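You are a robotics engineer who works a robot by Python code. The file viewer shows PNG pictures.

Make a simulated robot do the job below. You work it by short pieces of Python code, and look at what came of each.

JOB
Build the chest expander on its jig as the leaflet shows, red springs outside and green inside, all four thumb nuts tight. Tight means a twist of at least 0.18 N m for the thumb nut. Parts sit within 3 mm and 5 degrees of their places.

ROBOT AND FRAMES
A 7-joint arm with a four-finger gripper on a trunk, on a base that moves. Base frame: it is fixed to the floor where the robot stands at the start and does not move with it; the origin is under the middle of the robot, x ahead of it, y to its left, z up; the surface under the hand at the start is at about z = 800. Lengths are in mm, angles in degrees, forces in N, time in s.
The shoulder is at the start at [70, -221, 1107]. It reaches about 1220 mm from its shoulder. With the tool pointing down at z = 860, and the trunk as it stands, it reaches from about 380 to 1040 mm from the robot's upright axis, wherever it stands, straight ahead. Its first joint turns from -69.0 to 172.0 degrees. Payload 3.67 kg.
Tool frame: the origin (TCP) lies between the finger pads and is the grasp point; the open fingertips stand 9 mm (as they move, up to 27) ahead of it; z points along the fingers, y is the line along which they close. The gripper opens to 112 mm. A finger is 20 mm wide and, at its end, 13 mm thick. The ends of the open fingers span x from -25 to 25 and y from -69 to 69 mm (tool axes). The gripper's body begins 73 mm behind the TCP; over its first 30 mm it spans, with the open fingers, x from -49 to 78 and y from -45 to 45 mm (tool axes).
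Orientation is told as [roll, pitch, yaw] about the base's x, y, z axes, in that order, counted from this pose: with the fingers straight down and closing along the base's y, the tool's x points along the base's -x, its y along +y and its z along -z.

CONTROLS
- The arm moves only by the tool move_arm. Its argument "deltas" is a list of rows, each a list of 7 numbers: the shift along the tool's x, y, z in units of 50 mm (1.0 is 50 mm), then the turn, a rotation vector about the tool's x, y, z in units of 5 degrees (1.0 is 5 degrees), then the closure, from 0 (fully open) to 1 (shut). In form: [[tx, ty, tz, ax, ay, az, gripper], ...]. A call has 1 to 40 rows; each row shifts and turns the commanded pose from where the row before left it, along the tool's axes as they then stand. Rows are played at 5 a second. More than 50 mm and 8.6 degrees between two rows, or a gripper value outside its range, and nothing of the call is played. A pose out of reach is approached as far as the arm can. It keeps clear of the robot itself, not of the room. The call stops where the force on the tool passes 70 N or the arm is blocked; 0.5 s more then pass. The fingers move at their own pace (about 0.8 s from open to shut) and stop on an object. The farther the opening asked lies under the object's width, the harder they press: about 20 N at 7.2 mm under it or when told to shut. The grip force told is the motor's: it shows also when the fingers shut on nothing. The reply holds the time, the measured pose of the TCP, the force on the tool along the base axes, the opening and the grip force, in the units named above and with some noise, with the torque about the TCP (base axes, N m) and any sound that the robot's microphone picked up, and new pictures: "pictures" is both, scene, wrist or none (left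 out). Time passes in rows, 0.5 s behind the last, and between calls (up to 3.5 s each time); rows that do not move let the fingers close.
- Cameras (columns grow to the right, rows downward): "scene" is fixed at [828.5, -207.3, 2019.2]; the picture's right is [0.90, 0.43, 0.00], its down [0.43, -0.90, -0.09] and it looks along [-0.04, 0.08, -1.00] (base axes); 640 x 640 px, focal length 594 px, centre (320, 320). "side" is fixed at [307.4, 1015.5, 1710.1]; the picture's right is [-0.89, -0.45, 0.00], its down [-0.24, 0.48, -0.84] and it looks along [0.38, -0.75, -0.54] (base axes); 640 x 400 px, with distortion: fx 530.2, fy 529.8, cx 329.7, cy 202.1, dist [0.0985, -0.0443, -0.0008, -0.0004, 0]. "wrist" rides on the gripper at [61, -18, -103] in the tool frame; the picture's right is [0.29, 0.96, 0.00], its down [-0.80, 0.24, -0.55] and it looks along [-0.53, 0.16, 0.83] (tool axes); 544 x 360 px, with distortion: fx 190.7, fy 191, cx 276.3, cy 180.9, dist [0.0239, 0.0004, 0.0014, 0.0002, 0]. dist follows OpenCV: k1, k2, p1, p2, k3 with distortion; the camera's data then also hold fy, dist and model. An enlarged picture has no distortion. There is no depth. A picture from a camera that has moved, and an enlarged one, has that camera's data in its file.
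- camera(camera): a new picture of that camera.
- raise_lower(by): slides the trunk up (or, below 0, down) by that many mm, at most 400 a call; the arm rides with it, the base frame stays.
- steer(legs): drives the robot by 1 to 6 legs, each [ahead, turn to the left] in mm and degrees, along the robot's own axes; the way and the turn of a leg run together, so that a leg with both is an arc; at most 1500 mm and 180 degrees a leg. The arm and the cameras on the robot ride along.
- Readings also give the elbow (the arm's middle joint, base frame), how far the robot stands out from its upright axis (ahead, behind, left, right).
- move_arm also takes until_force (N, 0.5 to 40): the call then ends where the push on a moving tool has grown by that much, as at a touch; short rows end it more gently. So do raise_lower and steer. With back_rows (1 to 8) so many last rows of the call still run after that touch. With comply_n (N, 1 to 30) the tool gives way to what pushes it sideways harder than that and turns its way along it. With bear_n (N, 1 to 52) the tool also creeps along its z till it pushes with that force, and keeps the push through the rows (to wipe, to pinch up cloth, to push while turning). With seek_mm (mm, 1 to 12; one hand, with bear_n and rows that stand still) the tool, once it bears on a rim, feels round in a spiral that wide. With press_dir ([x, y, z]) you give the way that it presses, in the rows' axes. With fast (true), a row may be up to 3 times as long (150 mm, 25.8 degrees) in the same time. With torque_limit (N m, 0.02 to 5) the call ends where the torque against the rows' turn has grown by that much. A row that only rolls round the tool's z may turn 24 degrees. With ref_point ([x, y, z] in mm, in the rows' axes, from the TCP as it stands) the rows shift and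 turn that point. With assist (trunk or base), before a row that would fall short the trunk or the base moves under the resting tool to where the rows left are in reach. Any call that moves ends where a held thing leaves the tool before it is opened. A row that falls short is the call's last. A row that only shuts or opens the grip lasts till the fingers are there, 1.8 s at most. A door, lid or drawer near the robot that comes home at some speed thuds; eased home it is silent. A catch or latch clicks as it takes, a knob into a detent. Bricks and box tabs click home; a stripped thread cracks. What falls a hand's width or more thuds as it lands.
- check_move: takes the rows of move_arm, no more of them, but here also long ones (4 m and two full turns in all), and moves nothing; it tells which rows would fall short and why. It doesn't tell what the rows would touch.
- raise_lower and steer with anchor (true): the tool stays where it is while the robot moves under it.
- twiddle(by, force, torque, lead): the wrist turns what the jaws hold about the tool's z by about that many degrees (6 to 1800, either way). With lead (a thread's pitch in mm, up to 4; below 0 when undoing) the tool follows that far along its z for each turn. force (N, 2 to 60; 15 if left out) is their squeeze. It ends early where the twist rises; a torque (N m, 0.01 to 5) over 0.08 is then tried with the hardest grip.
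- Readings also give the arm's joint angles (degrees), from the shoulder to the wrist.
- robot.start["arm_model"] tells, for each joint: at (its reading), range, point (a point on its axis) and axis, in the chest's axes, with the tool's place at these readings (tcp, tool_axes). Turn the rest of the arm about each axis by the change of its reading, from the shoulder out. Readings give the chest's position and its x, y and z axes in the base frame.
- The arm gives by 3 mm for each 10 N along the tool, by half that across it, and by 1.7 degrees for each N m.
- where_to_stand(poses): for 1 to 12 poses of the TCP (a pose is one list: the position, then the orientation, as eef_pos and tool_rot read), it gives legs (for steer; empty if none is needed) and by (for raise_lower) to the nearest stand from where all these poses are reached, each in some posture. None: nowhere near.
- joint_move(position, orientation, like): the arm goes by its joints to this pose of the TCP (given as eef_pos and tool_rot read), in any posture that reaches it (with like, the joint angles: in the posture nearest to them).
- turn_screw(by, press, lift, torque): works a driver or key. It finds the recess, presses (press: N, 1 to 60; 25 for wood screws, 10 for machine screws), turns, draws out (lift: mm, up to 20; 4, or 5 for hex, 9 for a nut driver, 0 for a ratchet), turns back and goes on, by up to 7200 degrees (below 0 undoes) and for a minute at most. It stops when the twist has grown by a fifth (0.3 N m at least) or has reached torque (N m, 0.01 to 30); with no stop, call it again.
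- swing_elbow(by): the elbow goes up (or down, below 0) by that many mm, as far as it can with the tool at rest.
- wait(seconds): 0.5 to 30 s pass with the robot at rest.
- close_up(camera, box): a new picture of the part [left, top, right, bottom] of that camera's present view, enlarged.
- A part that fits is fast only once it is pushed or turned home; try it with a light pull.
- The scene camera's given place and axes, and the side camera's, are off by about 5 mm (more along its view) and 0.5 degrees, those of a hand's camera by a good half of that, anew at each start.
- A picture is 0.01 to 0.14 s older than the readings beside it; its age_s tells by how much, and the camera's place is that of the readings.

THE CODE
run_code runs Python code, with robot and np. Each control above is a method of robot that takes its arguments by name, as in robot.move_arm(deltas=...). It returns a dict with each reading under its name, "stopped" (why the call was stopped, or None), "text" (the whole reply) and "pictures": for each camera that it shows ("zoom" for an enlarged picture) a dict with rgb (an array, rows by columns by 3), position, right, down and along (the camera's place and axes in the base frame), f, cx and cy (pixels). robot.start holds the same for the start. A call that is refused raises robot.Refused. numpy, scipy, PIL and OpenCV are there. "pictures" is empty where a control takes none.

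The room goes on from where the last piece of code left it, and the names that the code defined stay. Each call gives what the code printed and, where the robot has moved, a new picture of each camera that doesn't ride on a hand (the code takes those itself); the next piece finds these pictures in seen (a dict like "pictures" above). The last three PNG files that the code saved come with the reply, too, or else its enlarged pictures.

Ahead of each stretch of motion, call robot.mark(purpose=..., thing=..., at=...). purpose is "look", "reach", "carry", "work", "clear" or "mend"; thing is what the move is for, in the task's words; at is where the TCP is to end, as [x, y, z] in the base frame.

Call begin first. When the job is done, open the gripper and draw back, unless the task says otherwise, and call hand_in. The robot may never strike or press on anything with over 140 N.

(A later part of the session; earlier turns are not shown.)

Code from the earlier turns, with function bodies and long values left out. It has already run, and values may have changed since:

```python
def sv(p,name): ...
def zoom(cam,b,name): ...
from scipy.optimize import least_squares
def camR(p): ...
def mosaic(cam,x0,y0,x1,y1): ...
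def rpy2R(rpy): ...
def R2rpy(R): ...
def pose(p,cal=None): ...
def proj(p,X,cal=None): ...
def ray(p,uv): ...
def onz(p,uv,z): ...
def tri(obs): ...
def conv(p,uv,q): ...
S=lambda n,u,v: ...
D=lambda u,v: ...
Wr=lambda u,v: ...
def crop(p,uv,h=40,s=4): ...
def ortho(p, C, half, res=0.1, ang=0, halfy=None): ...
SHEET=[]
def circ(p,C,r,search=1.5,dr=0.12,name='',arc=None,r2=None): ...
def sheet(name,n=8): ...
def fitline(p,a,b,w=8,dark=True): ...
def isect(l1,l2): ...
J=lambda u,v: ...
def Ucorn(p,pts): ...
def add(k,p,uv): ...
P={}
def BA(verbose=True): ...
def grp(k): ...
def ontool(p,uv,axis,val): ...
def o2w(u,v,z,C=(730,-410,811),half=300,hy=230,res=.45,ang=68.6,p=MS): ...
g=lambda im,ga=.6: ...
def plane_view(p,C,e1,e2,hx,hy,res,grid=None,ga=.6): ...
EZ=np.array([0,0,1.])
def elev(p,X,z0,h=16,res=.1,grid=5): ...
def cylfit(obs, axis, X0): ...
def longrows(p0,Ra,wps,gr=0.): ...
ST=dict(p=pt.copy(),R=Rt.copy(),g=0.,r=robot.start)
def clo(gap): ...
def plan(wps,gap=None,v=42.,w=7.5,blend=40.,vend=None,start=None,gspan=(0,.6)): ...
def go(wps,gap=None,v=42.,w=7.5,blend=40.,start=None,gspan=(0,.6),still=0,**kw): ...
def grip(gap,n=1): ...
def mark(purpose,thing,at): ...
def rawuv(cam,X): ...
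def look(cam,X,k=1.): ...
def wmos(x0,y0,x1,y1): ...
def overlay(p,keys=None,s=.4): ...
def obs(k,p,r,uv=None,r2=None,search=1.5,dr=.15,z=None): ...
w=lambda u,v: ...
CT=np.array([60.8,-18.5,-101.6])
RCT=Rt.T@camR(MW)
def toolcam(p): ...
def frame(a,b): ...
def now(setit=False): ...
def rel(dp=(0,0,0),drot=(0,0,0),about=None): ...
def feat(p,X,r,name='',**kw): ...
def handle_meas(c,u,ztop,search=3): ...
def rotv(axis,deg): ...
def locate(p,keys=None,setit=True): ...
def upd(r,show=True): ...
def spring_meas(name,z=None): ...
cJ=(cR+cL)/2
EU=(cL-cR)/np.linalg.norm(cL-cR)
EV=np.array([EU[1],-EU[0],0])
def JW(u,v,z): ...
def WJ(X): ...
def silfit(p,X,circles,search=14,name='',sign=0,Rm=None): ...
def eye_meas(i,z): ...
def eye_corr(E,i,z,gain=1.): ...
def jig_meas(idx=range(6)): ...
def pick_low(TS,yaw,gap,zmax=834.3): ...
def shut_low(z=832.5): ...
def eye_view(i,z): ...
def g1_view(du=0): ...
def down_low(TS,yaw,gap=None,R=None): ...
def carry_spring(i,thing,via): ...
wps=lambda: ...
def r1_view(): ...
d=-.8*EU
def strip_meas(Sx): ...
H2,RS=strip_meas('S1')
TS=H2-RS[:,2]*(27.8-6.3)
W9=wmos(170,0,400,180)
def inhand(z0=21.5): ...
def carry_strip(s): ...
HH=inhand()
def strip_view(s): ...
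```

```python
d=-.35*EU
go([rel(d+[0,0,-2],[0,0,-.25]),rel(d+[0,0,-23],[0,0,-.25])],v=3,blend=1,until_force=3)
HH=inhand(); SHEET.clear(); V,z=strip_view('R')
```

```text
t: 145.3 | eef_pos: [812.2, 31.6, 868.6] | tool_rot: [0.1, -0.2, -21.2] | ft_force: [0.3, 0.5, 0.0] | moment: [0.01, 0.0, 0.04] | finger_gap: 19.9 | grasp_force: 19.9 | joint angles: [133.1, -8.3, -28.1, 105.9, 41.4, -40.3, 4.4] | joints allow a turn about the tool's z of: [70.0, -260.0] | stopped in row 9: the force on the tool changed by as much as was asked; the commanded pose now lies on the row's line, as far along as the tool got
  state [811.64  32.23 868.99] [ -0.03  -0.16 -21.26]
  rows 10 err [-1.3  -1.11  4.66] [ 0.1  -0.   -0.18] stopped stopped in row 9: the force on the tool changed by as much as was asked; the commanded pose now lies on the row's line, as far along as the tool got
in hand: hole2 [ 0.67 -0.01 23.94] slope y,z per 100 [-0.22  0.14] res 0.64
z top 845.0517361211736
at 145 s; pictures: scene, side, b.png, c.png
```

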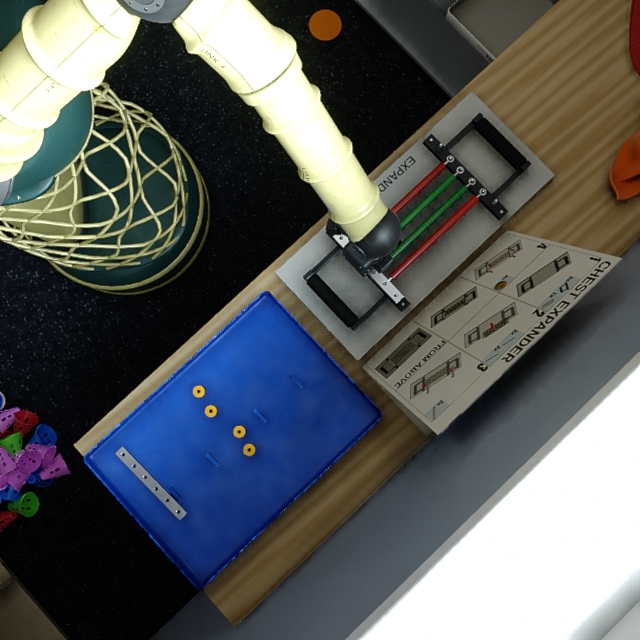

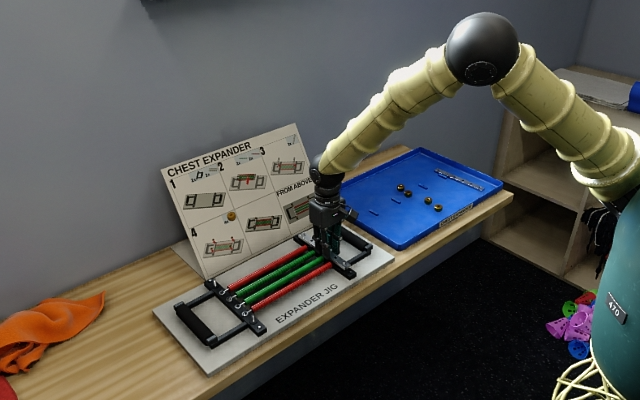

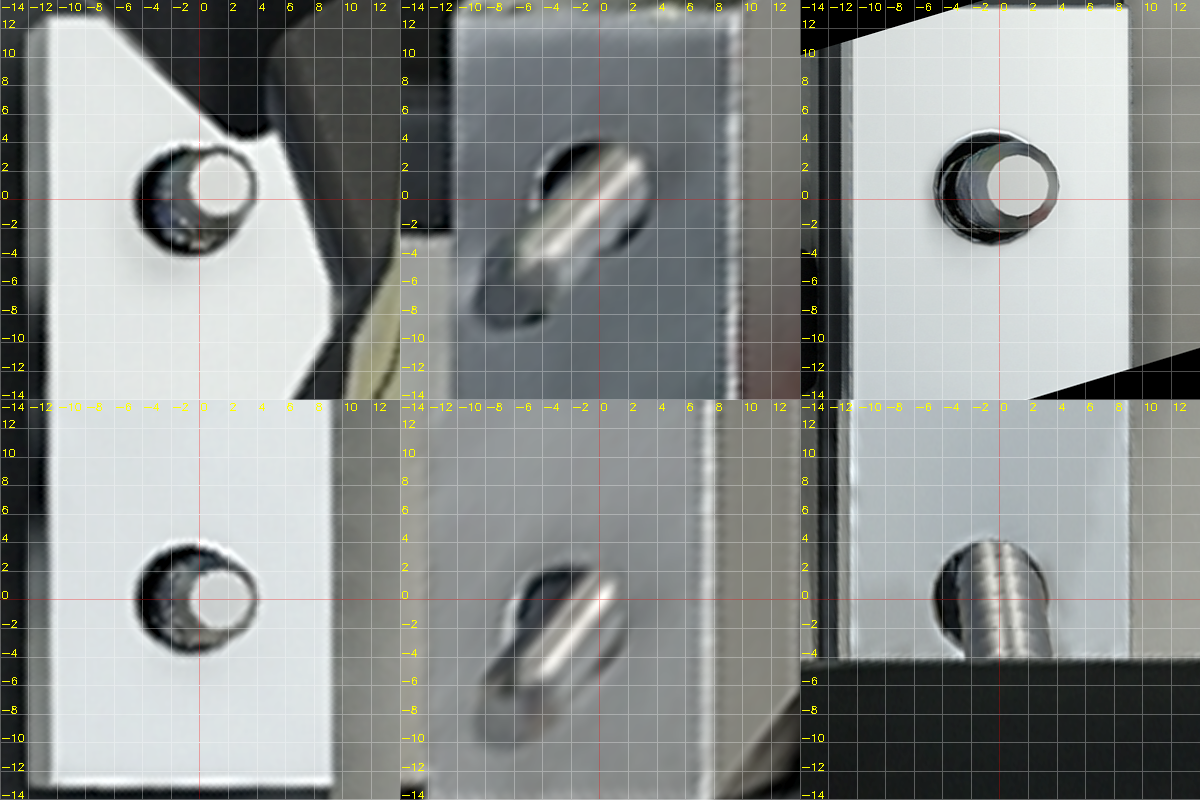

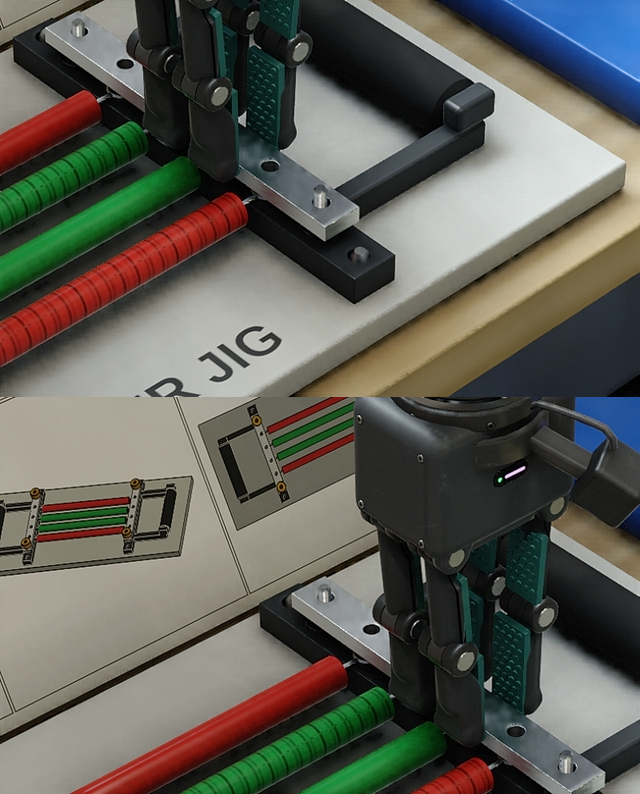

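```python
d=.5*EU
go([rel(d+[0,0,-.5]),rel(d+[0,0,-4.5])],v=1.6,blend=.3,until_force=4)
HH=inhand(); SHEET.clear(); V,z=strip_view('R')
```

```text
t: 146.4 | eef_pos: [812.1, 31.4, 865.9] | tool_rot: [0.1, -0.2, -21.3] | ft_force: [-1.1, -0.6, 3.3] | moment: [0.06, 0.06, 0.0] | finger_gap: 19.9 | grasp_force: 19.7 | joint angles: [132.9, -8.2, -28.0, 105.8, 41.5, -40.2, 4.4] | joints allow a turn about the tool's z of: [70.0, -260.0]
  state [811.66  32.48 866.85] [  0.04  -0.14 -21.29]
  rows 5 err [-0.16 -0.21  2.36] [ 0.07 -0.01 -0.03] stopped None
in hand: hole2 [ 0.69 -0.03 23.94] slope y,z per 100 [-0.03  0.15] res 0.79
z top 842.9099841602426
at 146 s; pictures: scene, side, b.png, c.png
```

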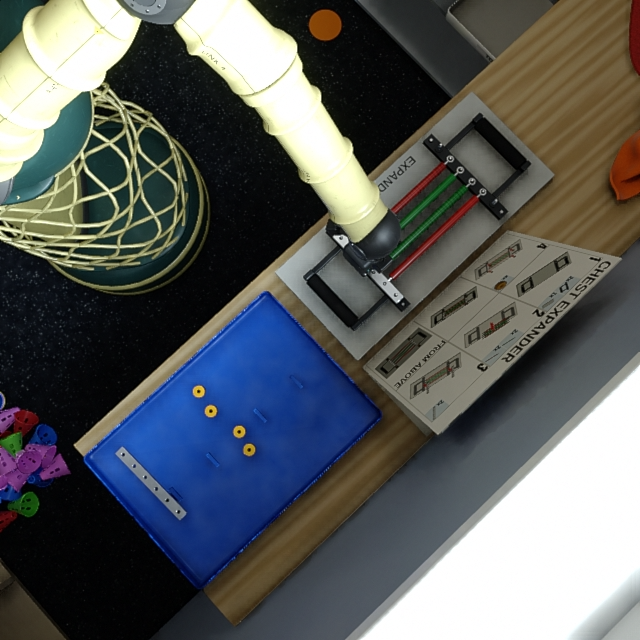

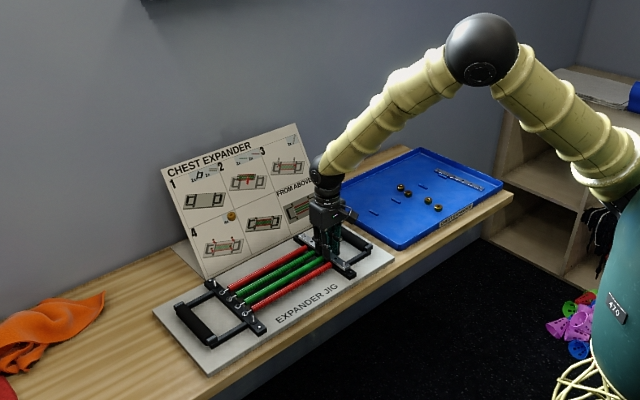

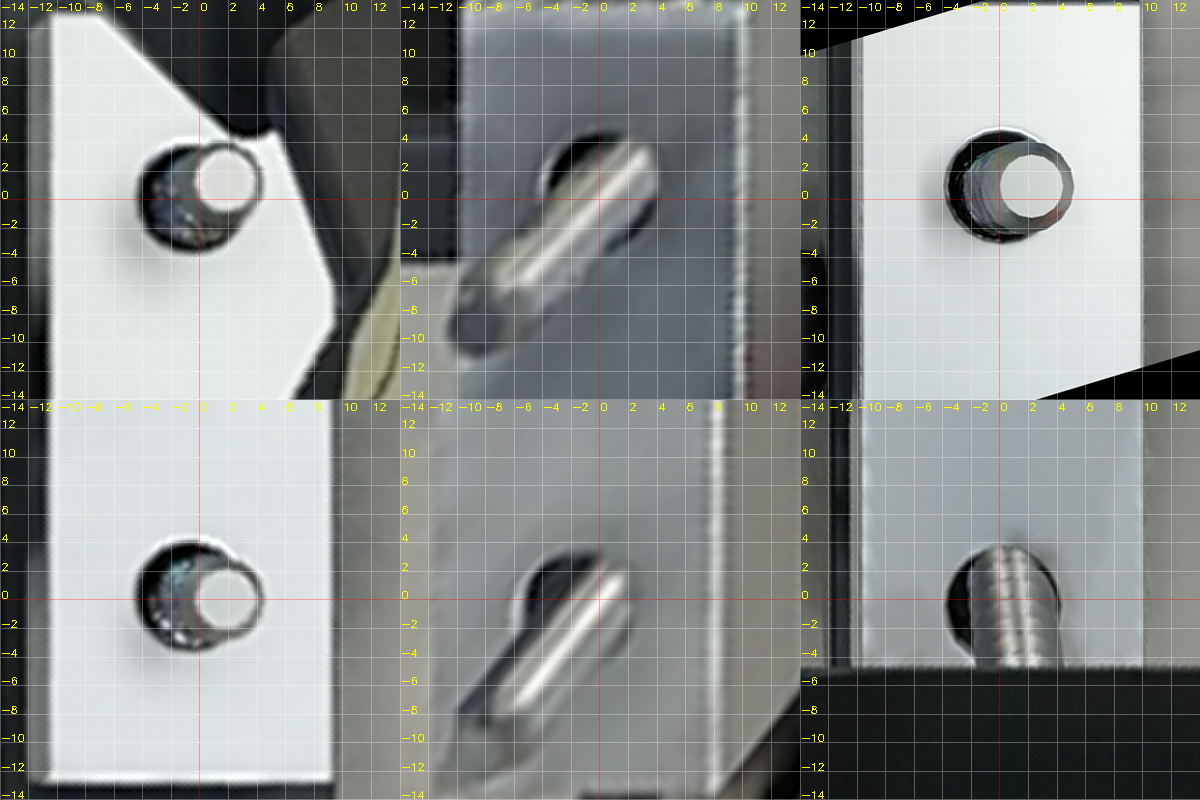

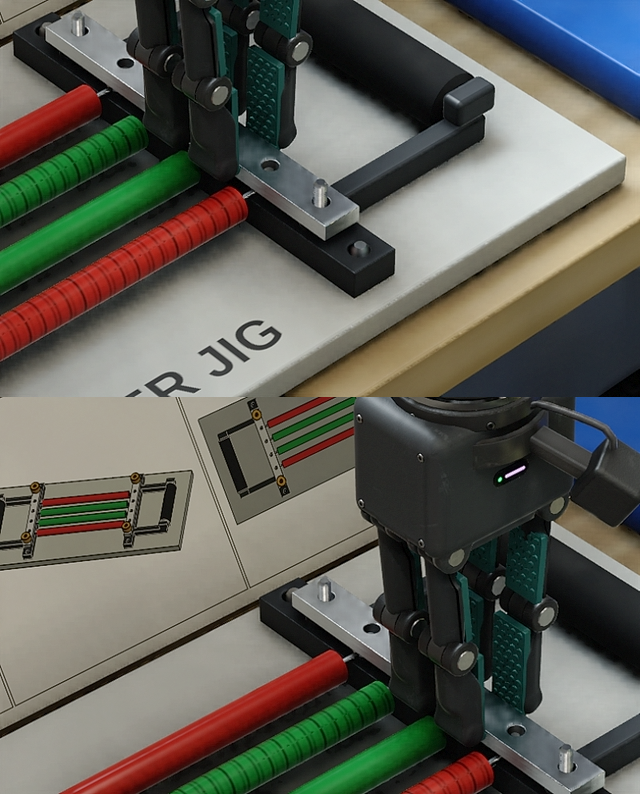

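```python
mark('clear','clamp strip',ST['p'])
ST['g']=clo(24.5); upd(robot.move_arm(deltas=[[0,0,-.03,0,0,0,1.],[0,0,0,0,0,0,ST['g']]]))
def seat(s,z=840.5):
    for i in (0,5):
        X=np.r_[P[f'J{s}{i}'][:2],z]
    b=look('side',np.r_[((P[f'J{s}1']+P[f'J{s}2'])/2)[:2],z]); c,u,n,y=frame(f'J{s}0',f'J{s}5')
    sv(np.vstack([plane_view(b,np.r_[(c+10*n)[:2],835],-u,EZ,110,20,.17,5,.7)]),'a.png'); sv(g(b['rgb'],.8),'b.png')
seat('R'); HH=inhand(ST['p'][2]-840.5); SHEET.clear(); print('top',(ST['p']+ST['R']@HH))
```

```text
t: 147.1 | eef_pos: [813.5, 32.8, 865.6] | tool_rot: [0.1, -0.1, -21.3] | ft_force: [-0.9, -1.5, -0.3] | moment: [0.02, 0.0, -0.02] | finger_gap: 24.4 | grasp_force: 0.0 | joint angles: [132.9, -8.1, -28.0, 105.6, 41.4, -40.3, 4.5] | joints allow a turn about the tool's z of: [70.0, -260.0]
  state [812.88  33.22 866.68] [ -0.02  -0.04 -21.34]
in hand: hole2 [ 1.47 -0.27 24.54] slope y,z per 100 [0.35 0.09] res 0.59
top [811.43  33.49 842.14]
at 147 s; pictures: scene, side, a.png, b.png
```

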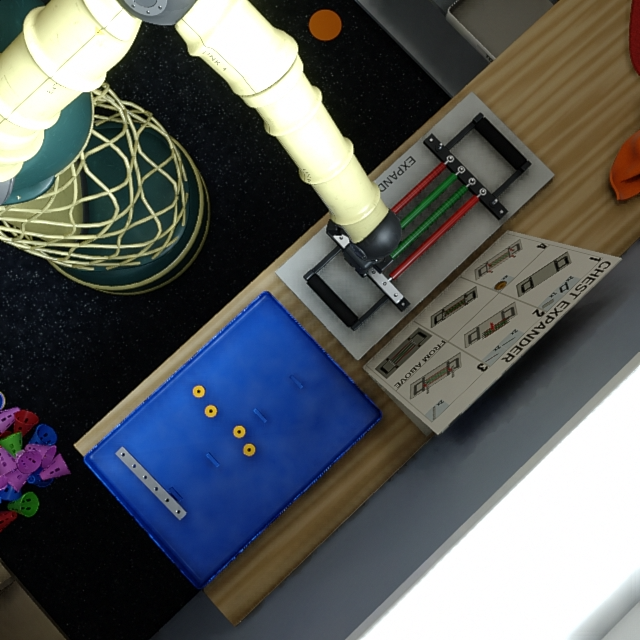

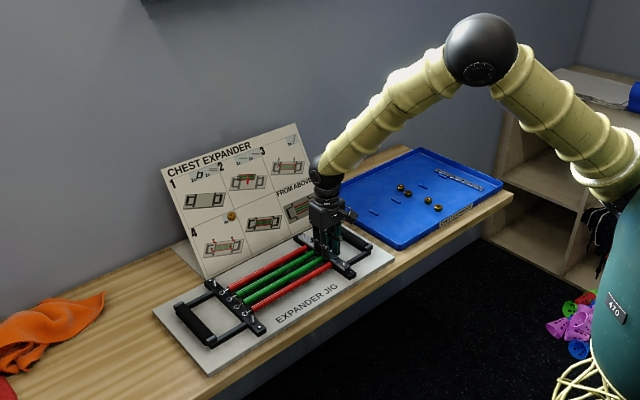

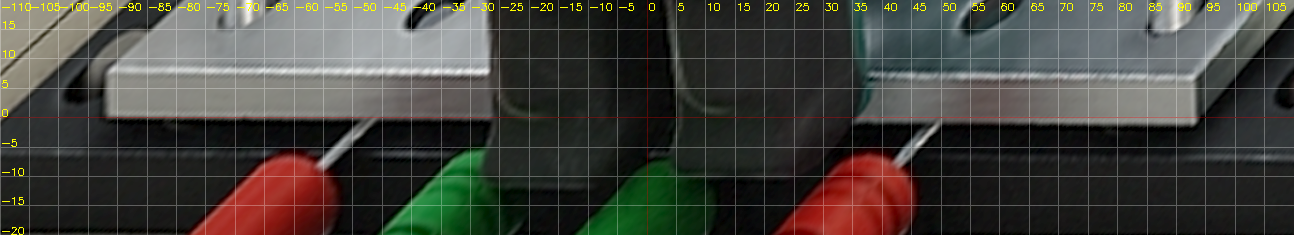

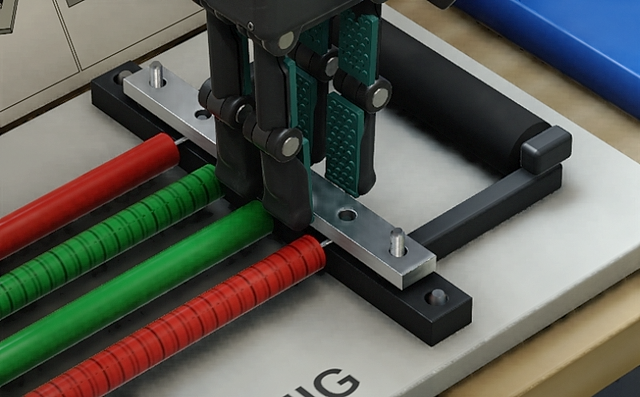

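```python
H2,RS=strip_meas('S2'); TS=np.r_[H2[:2],833.3]; print(TS,R2rpy(RS))
mark('reach','clamp strip',TS)
go([rel([0,0,42]),(TS+[0,0,62],RS),(TS+[0,0,14],None)],gap=28,gspan=(.15,1),blend=20,still=4)
print('off tool',ST['R'].T@(TS-ST['p']))
def seat(s,z=842.):
    c,u,n,y=frame(f'J{s}0',f'J{s}5'); a=look('scene',c); b=look('side',np.r_[c[:2],z])
    for i in (1,2,3,4):
        X=np.r_[P[f'J{s}{i}'][:2],z]; fa=feat(a,X,3.85,search=1.25,dr=.05); fb=feat(b,onz(*fa,z),3.8,search=1.5,dr=.05); Y,e=tri([fa,fb]); print(i,WJ(Y)-WJ(X)*[1,1,0],e)
    sheet('a.png')
    sv(np.vstack([plane_view(b,np.r_[(c+10*n)[:2],835],-u,EZ,110,20,.17,5,.7),plane_view(a,np.r_[c[:2],z],-u,-n,110,20,.17,5,.9),plane_view(b,np.r_[c[:2],z],-u,-n,110,20,.17,5,.9)]),'b.png')
seat('R')
```

```text
S2_0 [ 544.37 -528.74  811.56] [-0.01 -0.  ]
S2_1 [ 574.64 -539.2   811.56] [ 0.   -0.04]
S2_2 [ 604.96 -549.64  811.56] [-0.01 -0.03]
S2_3 [ 635.26 -560.02  811.56] [-0.02  0.02]
S2_4 [ 665.55 -570.5   811.56] [ 0.01 -0.07]
S2_5 [ 695.9  -580.92  811.56] [-0.05 -0.04]
[ 604.97 -549.61  833.3 ] [  0.     0.   -18.99]
t: 151.8 | eef_pos: [602.8, -551.0, 843.8] | tool_rot: [0.1, -0.1, -19.1] | ft_force: [0.1, 0.7, 0.1] | mean force: [-0.11, -0.08, -0.43] | moment: [-0.01, 0.0, 0.01] | finger_gap: 27.7 | grasp_force: 0.2 | joint angles: [158.4, 34.4, -70.7, 117.1, 23.8, -25.8, -44.9] | joints allow a turn about the tool's z of: [250.0, -150.0]
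  state [ 602.61 -550.43  844.66] [  0.06  -0.05 -19.14]
  rows 23 err [-2.36 -0.82 -2.64] [ 0.04 -0.07 -0.16] stopped None
off tool [-1.95  1.54 11.37]
1 [  0.11  -0.22 841.81] [0.05, 0.05]
2 [ -0.05  -0.22 841.87] [0.01, 0.01]
3 [ -0.17  -0.25 841.88] [0.03, 0.03]
4 [ -0.31  -0.28 841.94] [0.01, 0.01]
at 152 s; pictures: scene, side, a.png, b.png
```

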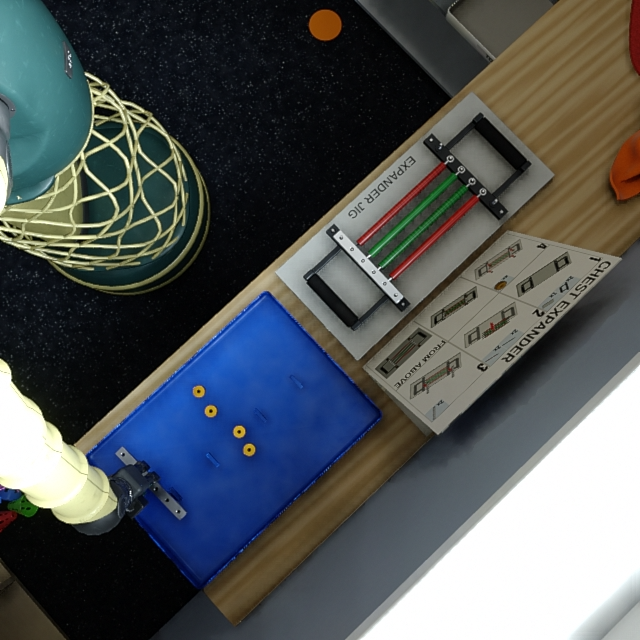

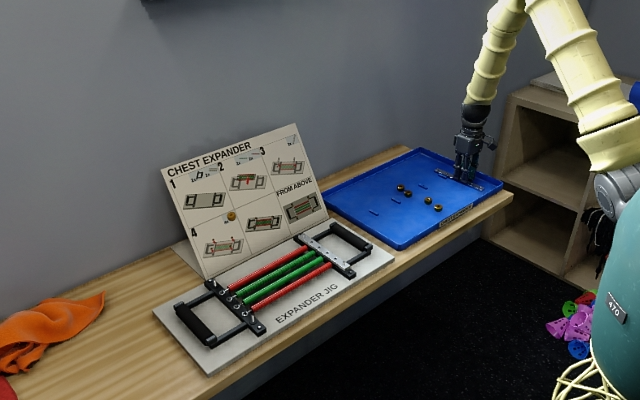

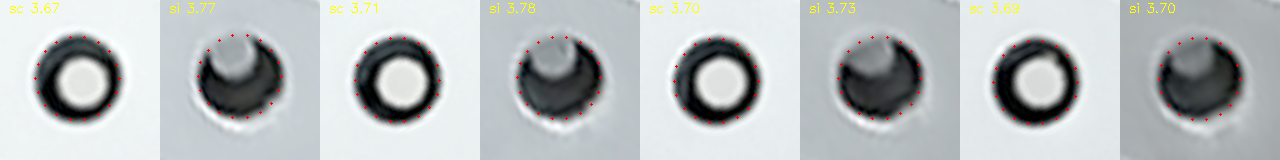

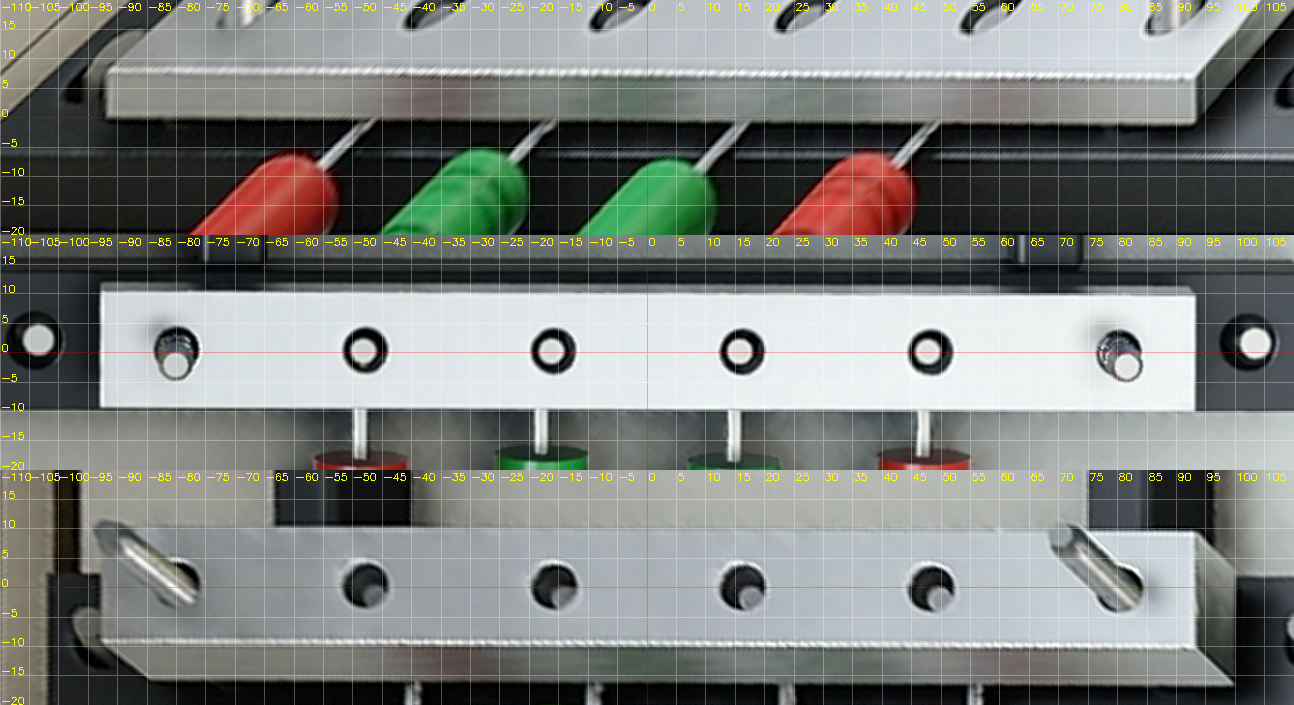

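```python
TS[2]=834.3
go([(TS+[0,0,7],RS),(TS,RS)],v=5,blend=1,still=2); print('off tool',ST['R'].T@(TS-ST['p']))
shut_low(834.5)
assert 18<ST['r']['finger_gap']<21.5
HH=inhand(ST['p'][2]-811.6); assert HH[2]<24.5
carry_strip('L')
HH=inhand(HH[2]); sheet('a.png'); V,z=strip_view('L')
```

```text
t: 153.3 | eef_pos: [606.8, -550.7, 835.0] | tool_rot: [0.1, -0.1, -19.1] | ft_force: [0.6, 0.0, -0.3] | mean force: [0.12, 0.11, -0.34] | moment: [0.04, -0.01, 0.0] | finger_gap: 27.7 | grasp_force: 0.0 | joint angles: [157.9, 35.3, -69.9, 116.8, 23.9, -25.1, -44.7] | joints allow a turn about the tool's z of: [250.0, -150.0]
  state [ 606.69 -550.46  836.42] [  0.03  -0.11 -19.1 ]
  rows 7 err [ 1.72 -0.86  2.12] [-0.   -0.11 -0.11] stopped None
off tool [1.91 0.24 2.12]
t: 154.4 | eef_pos: [607.2, -550.2, 833.4] | tool_rot: [0.1, -0.2, -18.6] | ft_force: [0.1, 0.1, 0.1] | mean force: [-0.31, 0.0, -0.15] | moment: [0.04, 0.05, -0.01] | finger_gap: 20.2 | grasp_force: 20.1 | joint angles: [157.9, 35.5, -69.8, 116.8, 23.7, -24.9, -45.0] | joints allow a turn about the tool's z of: [250.0, -150.0]
  state [ 606.47 -549.48  834.71] [  0.02  -0.14 -18.59]
in hand: hole2 [ 1.62  0.01 22.26] slope y,z per 100 [-0.28  0.07] res 0.28
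t: 155.7 | eef_pos: [606.3, -549.4, 862.2] | tool_rot: [0.1, -0.2, -18.6] | ft_force: [0.2, 1.2, -0.3] | moment: [0.0, 0.01, -0.03] | finger_gap: 20.2 | grasp_force: 19.5 | joint angles: [158.7, 32.5, -71.1, 117.1, 23.2, -27.7, -44.5] | joints allow a turn about the tool's z of: [250.0, -150.0]
  state [ 605.53 -549.41  863.55] [  0.06  -0.11 -18.6 ]
  rows 5 err [-0.94  0.07 -1.16] [ 0.05  0.02 -0.01] stopped None
t: 162.4 | eef_pos: [916.8, 292.0, 883.3] | tool_rot: [0.1, 0.1, -21.3] | ft_force: [-0.4, 0.0, -0.7] | mean force: [-0.19, -0.11, -0.94] | moment: [-0.01, 0.02, 0.02] | finger_gap: 20.2 | grasp_force: 19.7 | joint angles: [120.2, -13.5, -22.9, 69.4, 31.8, -58.1, 34.0] | joints allow a turn about the tool's z of: [70.0, -250.0]
  state [916.6  292.91 884.4 ] [  0.06   0.22 -21.3 ]
  rows 33 err [ 2.42 -0.66 -2.35] [ 0.13  0.19 -0.32] stopped None
in hand: hole2 [ 1.62 -0.08 22.18] slope y,z per 100 [-0.15  0.04] res 0.15
z top 862.2337400545042
at 162 s; pictures: scene, side, a.png, b.png, c.png
```

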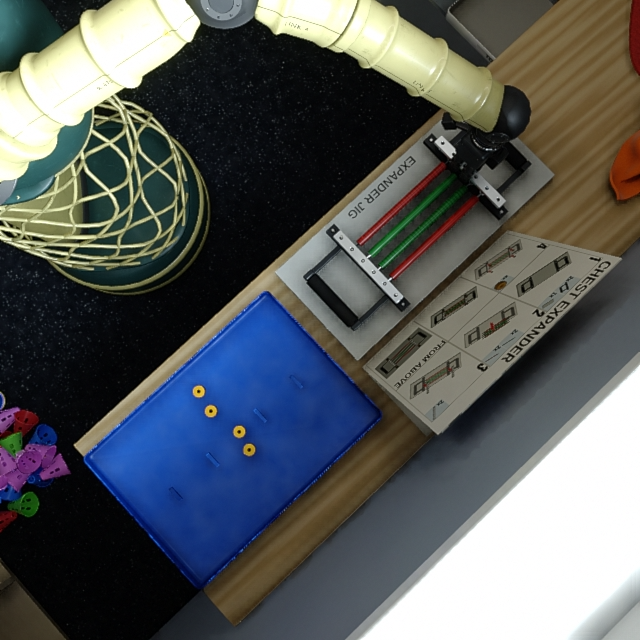

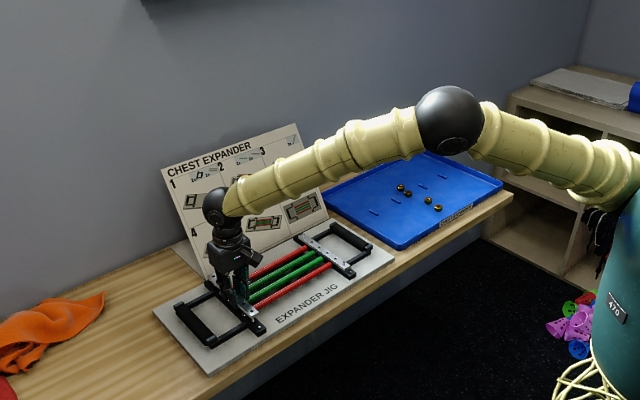

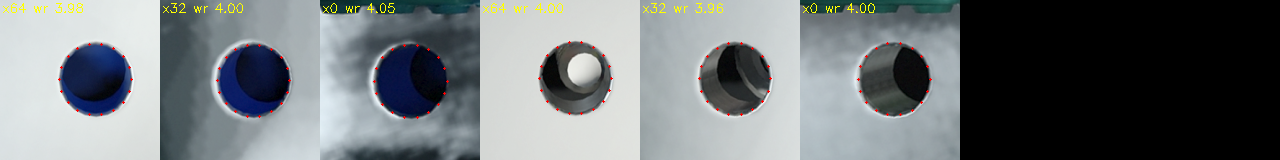

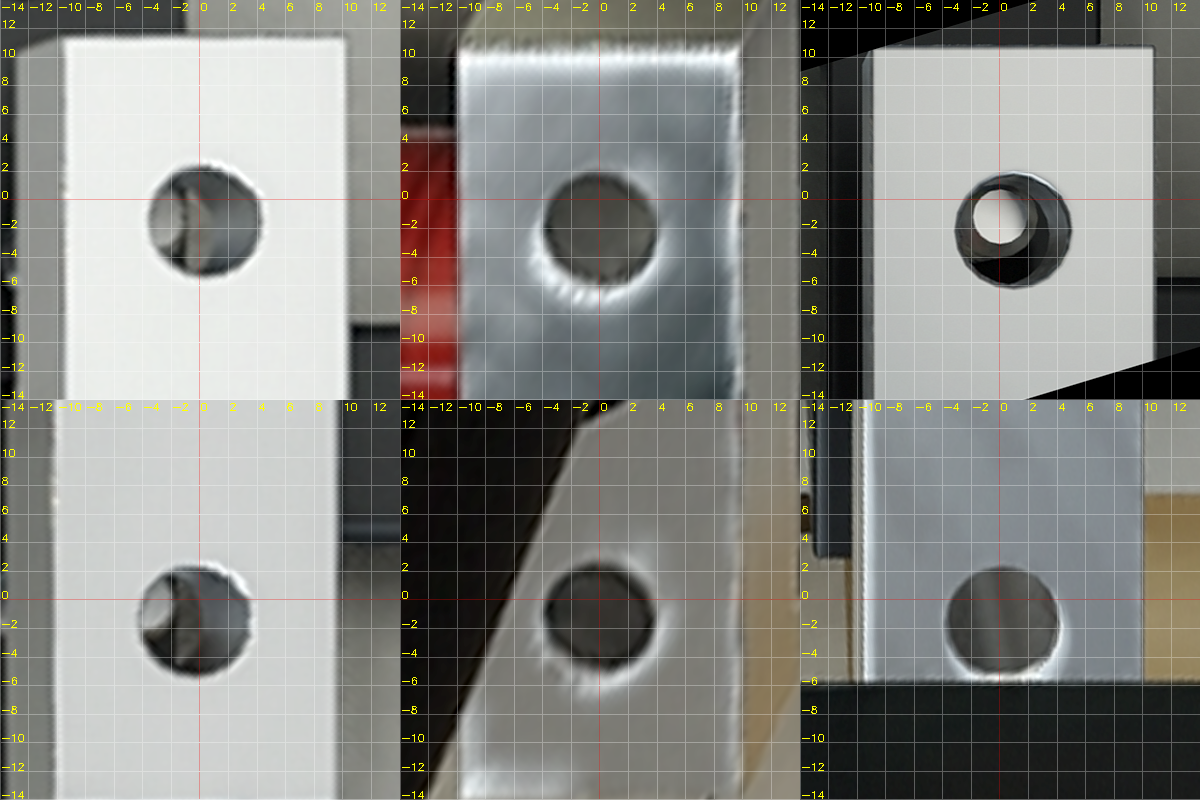

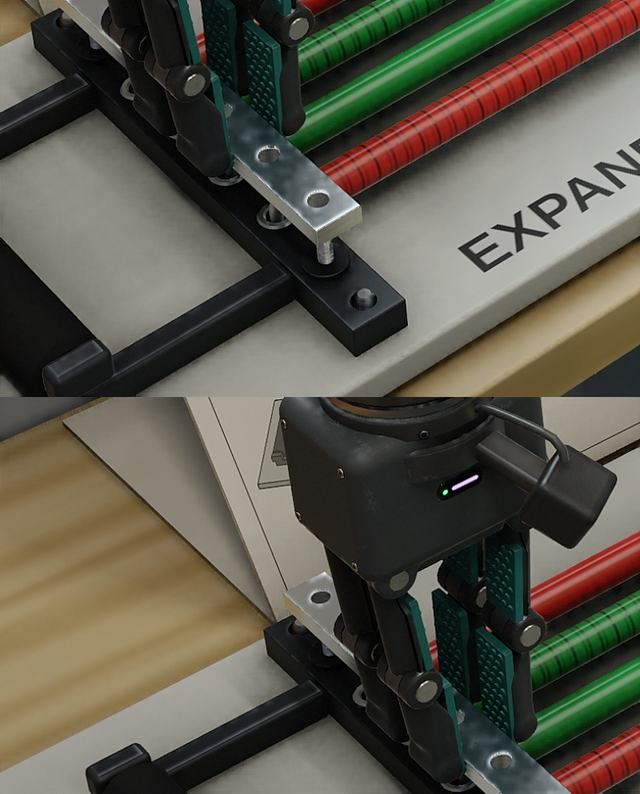

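```python
d=-1.7*EV
go([rel(d,[0,0,.22])],v=3,still=1); T=ST['T']
go([(T[0]-[0,0,20],None)],start=T,v=2.6,until_force=3.5)
HH=inhand(HH[2]); SHEET.clear(); V,z=strip_view('L')
```

```text
t: 163.5 | eef_pos: [916.0, 292.3, 883.4] | tool_rot: [-0.1, 0.0, -20.8] | ft_force: [0.7, -0.8, -1.0] | moment: [-0.01, 0.01, 0.04] | finger_gap: 20.2 | grasp_force: 19.1 | joint angles: [120.2, -13.7, -22.9, 69.5, 31.6, -58.0, 33.9] | joints allow a turn about the tool's z of: [70.0, -250.0]
  state [915.11 292.4  884.  ] [ -0.21   0.07 -20.89]
  rows 3 err [ 0.1  -1.13 -0.4 ] [-0.31 -0.04  0.19] stopped None
t: 166.0 | eef_pos: [915.0, 293.1, 866.1] | tool_rot: [-0.1, 0.1, -21.1] | ft_force: [0.2, -1.4, -0.9] | moment: [0.03, 0.02, 0.0] | finger_gap: 20.2 | grasp_force: 19.9 | joint angles: [119.2, -13.6, -22.5, 69.6, 31.7, -56.7, 33.9] | joints allow a turn about the tool's z of: [80.0, -250.0] | stopped in row 10: the force on the tool changed by as much as was asked; the commanded pose now lies on the row's line, as far along as the tool got
  state [914.11 293.86 866.98] [ -0.14   0.12 -21.  ]
  rows 10 err [-0.9   0.33  2.58] [-0.22 -0.03  0.08] stopped stopped in row 10: the force on the tool changed by as much as was asked; the commanded pose now lies on the row's line, as far along as the tool got
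in hand: hole2 [ 1.55 -0.04 22.46] slope y,z per 100 [0.08 0.02] res 0.13
z top 844.5232785157117
at 166 s; pictures: scene, side, b.png, c.png
```

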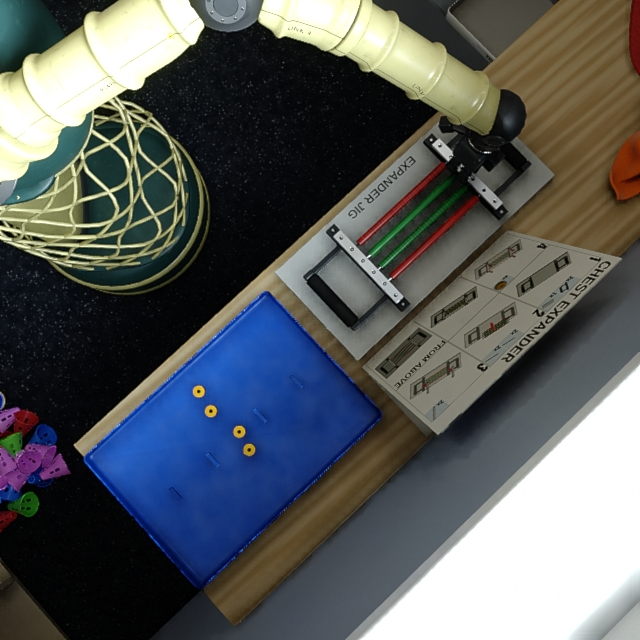

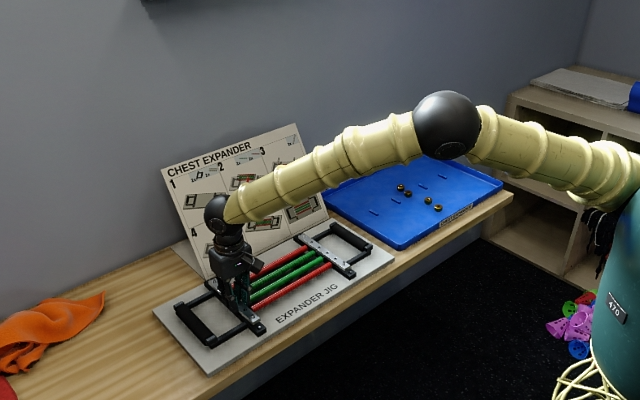

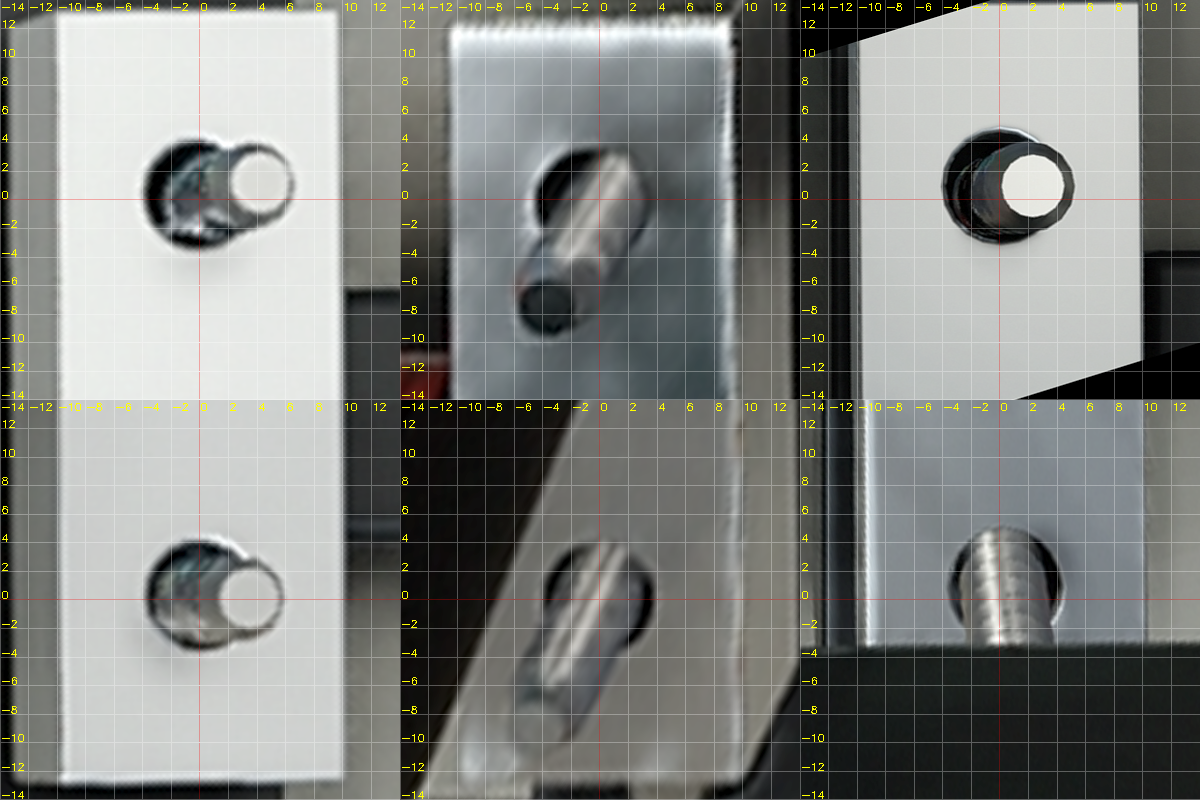

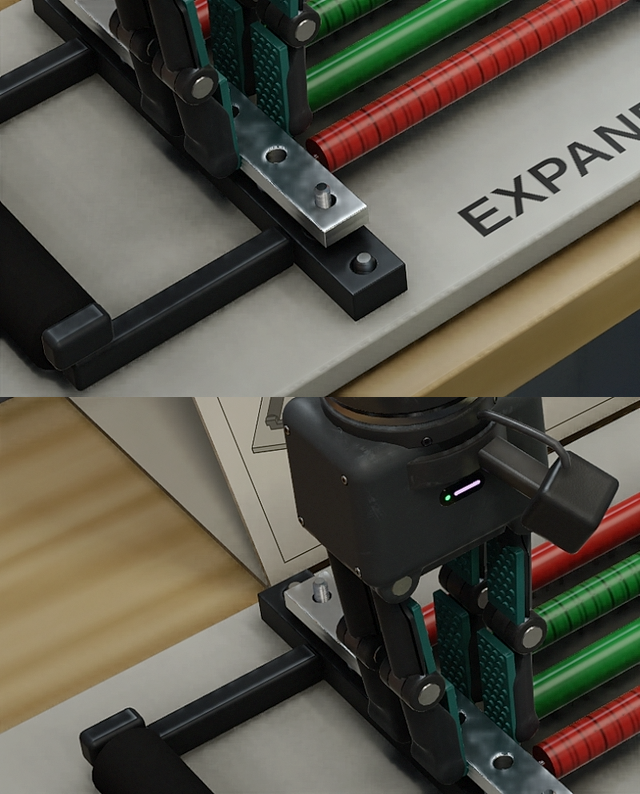

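```python
def nut_meas(k):
    a=look('scene',P[k]); X=onz(*feat(a,P[k],4.0,k,search=1.5,dr=.06),P[k][2]); print(k,X,(X-P[k])[:2]); SHEET.clear(); return X
N=nut_meas('n0'); TS=np.r_[N[:2],837.3]; RS=rpy2R([0,0,-21.3])
mark('clear','clamp strip',ST['p'])
grip(24.5)
HH=inhand(ST['p'][2]-841.9); SHEET.clear(); print('top',(ST['p']+ST['R']@HH))
assert (ST['p']+ST['R']@HH)[2]<843.2
mark('reach','thumb nut',TS)
go([rel([0,0,42]),(TS+[0,0,62],RS),(TS+[0,0,20],None)],gap=34,gspan=(.15,1),blend=20,still=4)
print('off tool',ST['R'].T@(TS-ST['p']))
seat('L')
def nut_inhand(z0,r=4.0):
    X=np.array([0,0,z0]); q=toolcam(look('wrist',ST['p']+ST['R']@X)); F=np.diag([1.,-1,-1]); q['position']=F@CT; q['_R']=F@RCT
    _,Y,rr=circ(q,F@X,11.75,search=3,dr=.04,name='rim'); _,Y2,r2=circ(q,Y,4.1,search=.75,dr=.08,name='bore'); print('nut in tool',F@Y,rr,F@Y2,r2); sv(g(q['rgb'],.8),'c.png'); return F@Y
nut_inhand(ST['p'][2]-820.9); sheet('a.png')
```

```text
n0 [ 626.29 -348.63  820.9 ] [-0.13 -0.08]
t: 166.6 | eef_pos: [915.1, 292.9, 866.1] | tool_rot: [-0.2, 0.1, -21.1] | ft_force: [-1.4, -0.2, 0.6] | mean force: [-0.25, 0.03, 0.43] | moment: [-0.02, 0.02, 0.01] | finger_gap: 24.8 | grasp_force: 0.2 | joint angles: [119.1, -13.5, -22.5, 69.5, 31.7, -56.9, 34.0] | joints allow a turn about the tool's z of: [80.0, -250.0]
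  state [914.19 293.63 867.  ] [ -0.21   0.14 -21.01]
in hand: hole2 [ 1.74  0.24 25.6 ] slope y,z per 100 [-0.11  0.09] res 0.37
top [912.57 294.42 841.4 ]
t: 171.7 | eef_pos: [625.4, -349.9, 853.7] | tool_rot: [0.1, -0.1, -21.4] | ft_force: [-0.6, 0.7, -0.5] | mean force: [-0.14, 0.06, -0.2] | moment: [0.02, -0.02, 0.01] | finger_gap: 33.7 | grasp_force: 0.0 | joint angles: [156.5, 24.0, -51.3, 129.8, 15.2, -17.6, -16.6] | joints allow a turn about the tool's z of: [240.0, -200.0]
  state [ 625.43 -349.88  855.18] [ -0.    -0.15 -21.37]
  rows 25 err [-0.85 -1.25 -2.12] [-0.05 -0.14 -0.07] stopped None
off tool [-0.29  1.47 17.88]
1 [ -0.07  -0.26 841.91] [0.07, 0.07]
2 [  0.15  -0.3  841.94] [0.04, 0.04]
3 [  0.13  -0.33 841.98] [0.03, 0.03]
4 [ -0.05  -0.27 841.97] [0.03, 0.03]
nut in tool [ 0.53  2.22 34.28] 11.542643654620317 [ 0.52  2.25 34.28] 4.051431041346946
at 172 s; pictures: scene, side, b.png, c.png, a.png
```

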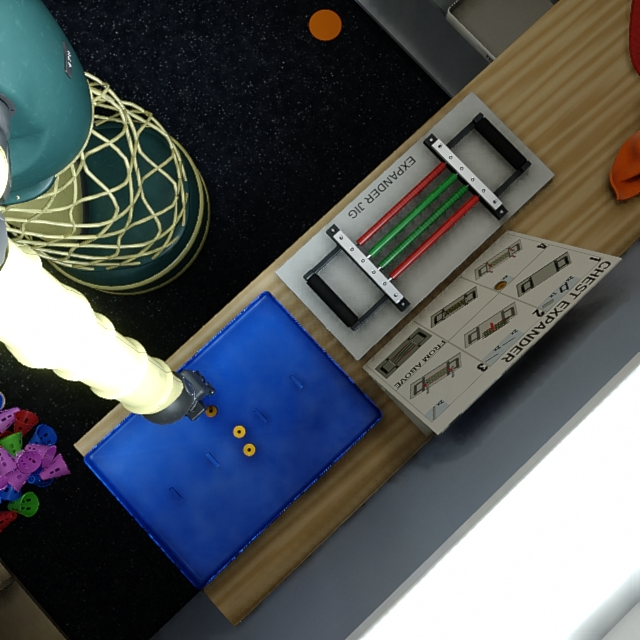

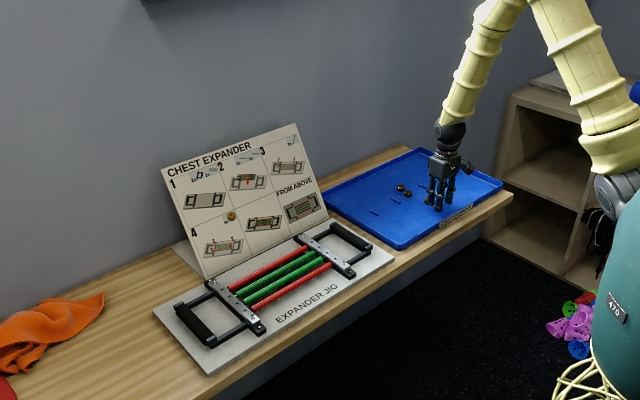

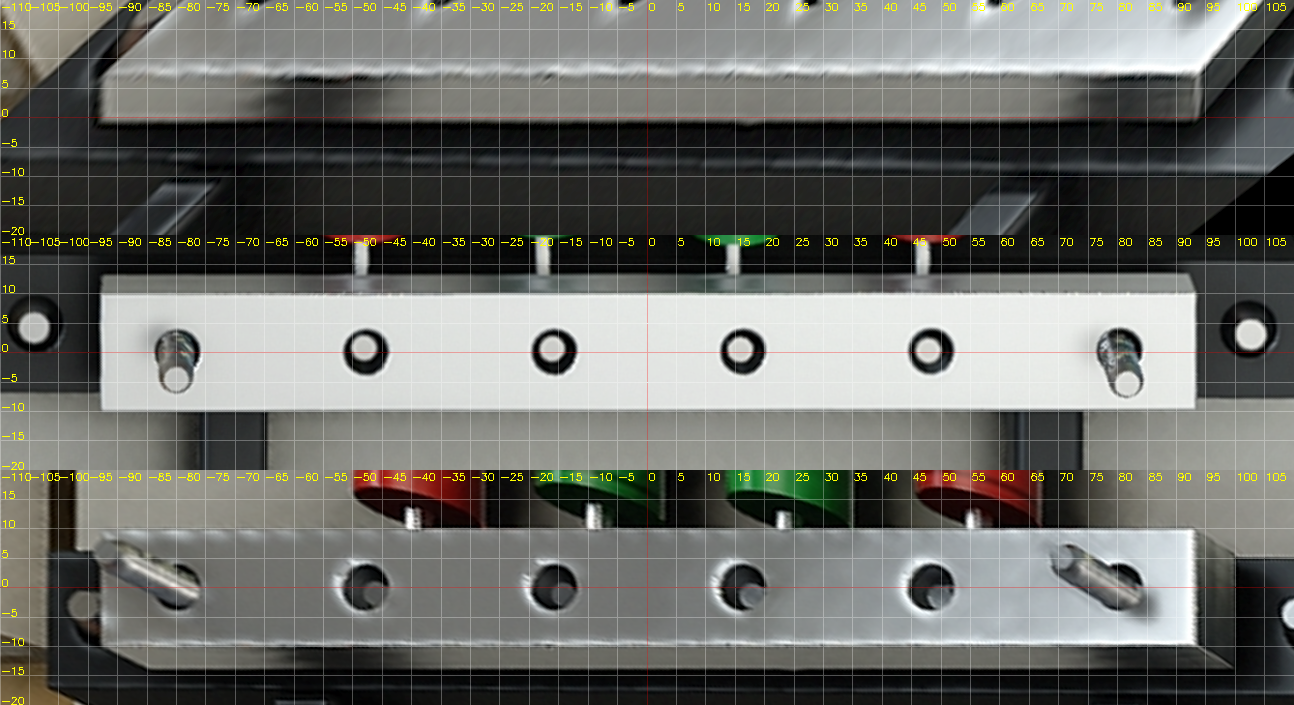

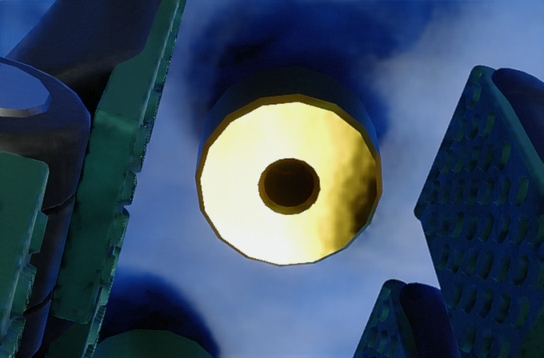

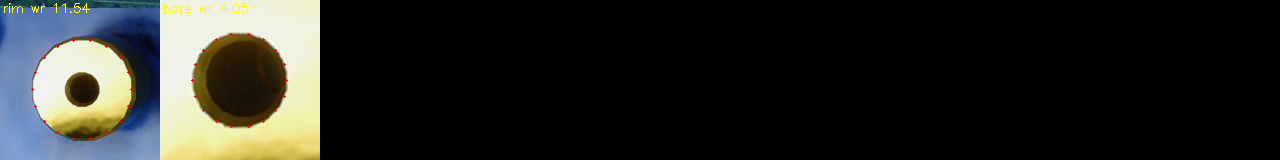

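```python
jig_meas((0,5)); jig_meas((1,2,3,4)); sheet('b.png')
go([rel(ST['R']@[.3,2.0,6]),rel(ST['R']@[.3,2.0,18.6])],v=6,blend=2,still=2); print('off tool',ST['R'].T@(TS-ST['p']))
nut_inhand(ST['p'][2]-820.9)
grip(0,3)
NT=nut_inhand(ST['p'][2]-820.9); sheet('a.png')
```

```text
R moved [(0, 0.37, 0.1), (5, 0.1, 0.07)]
L moved [(0, 0.69, -0.0), (5, -0.07, -0.07)]
R moved [(1, 0.28, 0.12), (2, 0.25, 0.1), (3, 0.21, 0.11), (4, 0.19, 0.06)]
L moved [(1, 0.61, -0.04), (2, 0.7, -0.08), (3, 0.52, -0.07), (4, 0.16, -0.09)]
t: 173.4 | eef_pos: [627.5, -348.4, 836.4] | tool_rot: [0.2, -0.1, -21.4] | ft_force: [-0.1, -0.8, -0.1] | mean force: [-0.47, 0.56, -0.28] | moment: [0.0, 0.02, 0.0] | finger_gap: 33.7 | grasp_force: 0.2 | joint angles: [155.0, 25.8, -50.0, 129.5, 15.4, -15.6, -16.4] | joints allow a turn about the tool's z of: [240.0, -210.0]
  state [ 627.17 -347.14  837.03] [  0.06  -0.1  -21.35]
  rows 8 err [1.24 0.79 0.45] [0.08 0.02 0.02] stopped None
off tool [ 0.28 -1.71 -0.27]
nut in tool [ 1.28 -1.11 16.13] 11.590306366959979 [ 1.26 -1.11 16.13] 4.062267813668681
t: 174.4 | eef_pos: [627.4, -347.8, 836.5] | tool_rot: [0.2, -0.1, -21.4] | ft_force: [-0.5, -0.4, -0.2] | mean force: [-0.08, 0.05, 0.02] | moment: [0.02, 0.0, -0.01] | finger_gap: 22.9 | grasp_force: 19.9 | joint angles: [155.0, 25.8, -50.0, 129.6, 15.4, -15.6, -16.4] | joints allow a turn about the tool's z of: [240.0, -210.0]
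  state [ 626.93 -347.62  837.13] [  0.1   -0.1  -21.39]
nut in tool [-0.4   0.01 16.23] 11.668699718958578 [-0.43  0.01 16.23] 4.097698637370077
at 174 s; pictures: scene, side, b.png, c.png, a.png
```

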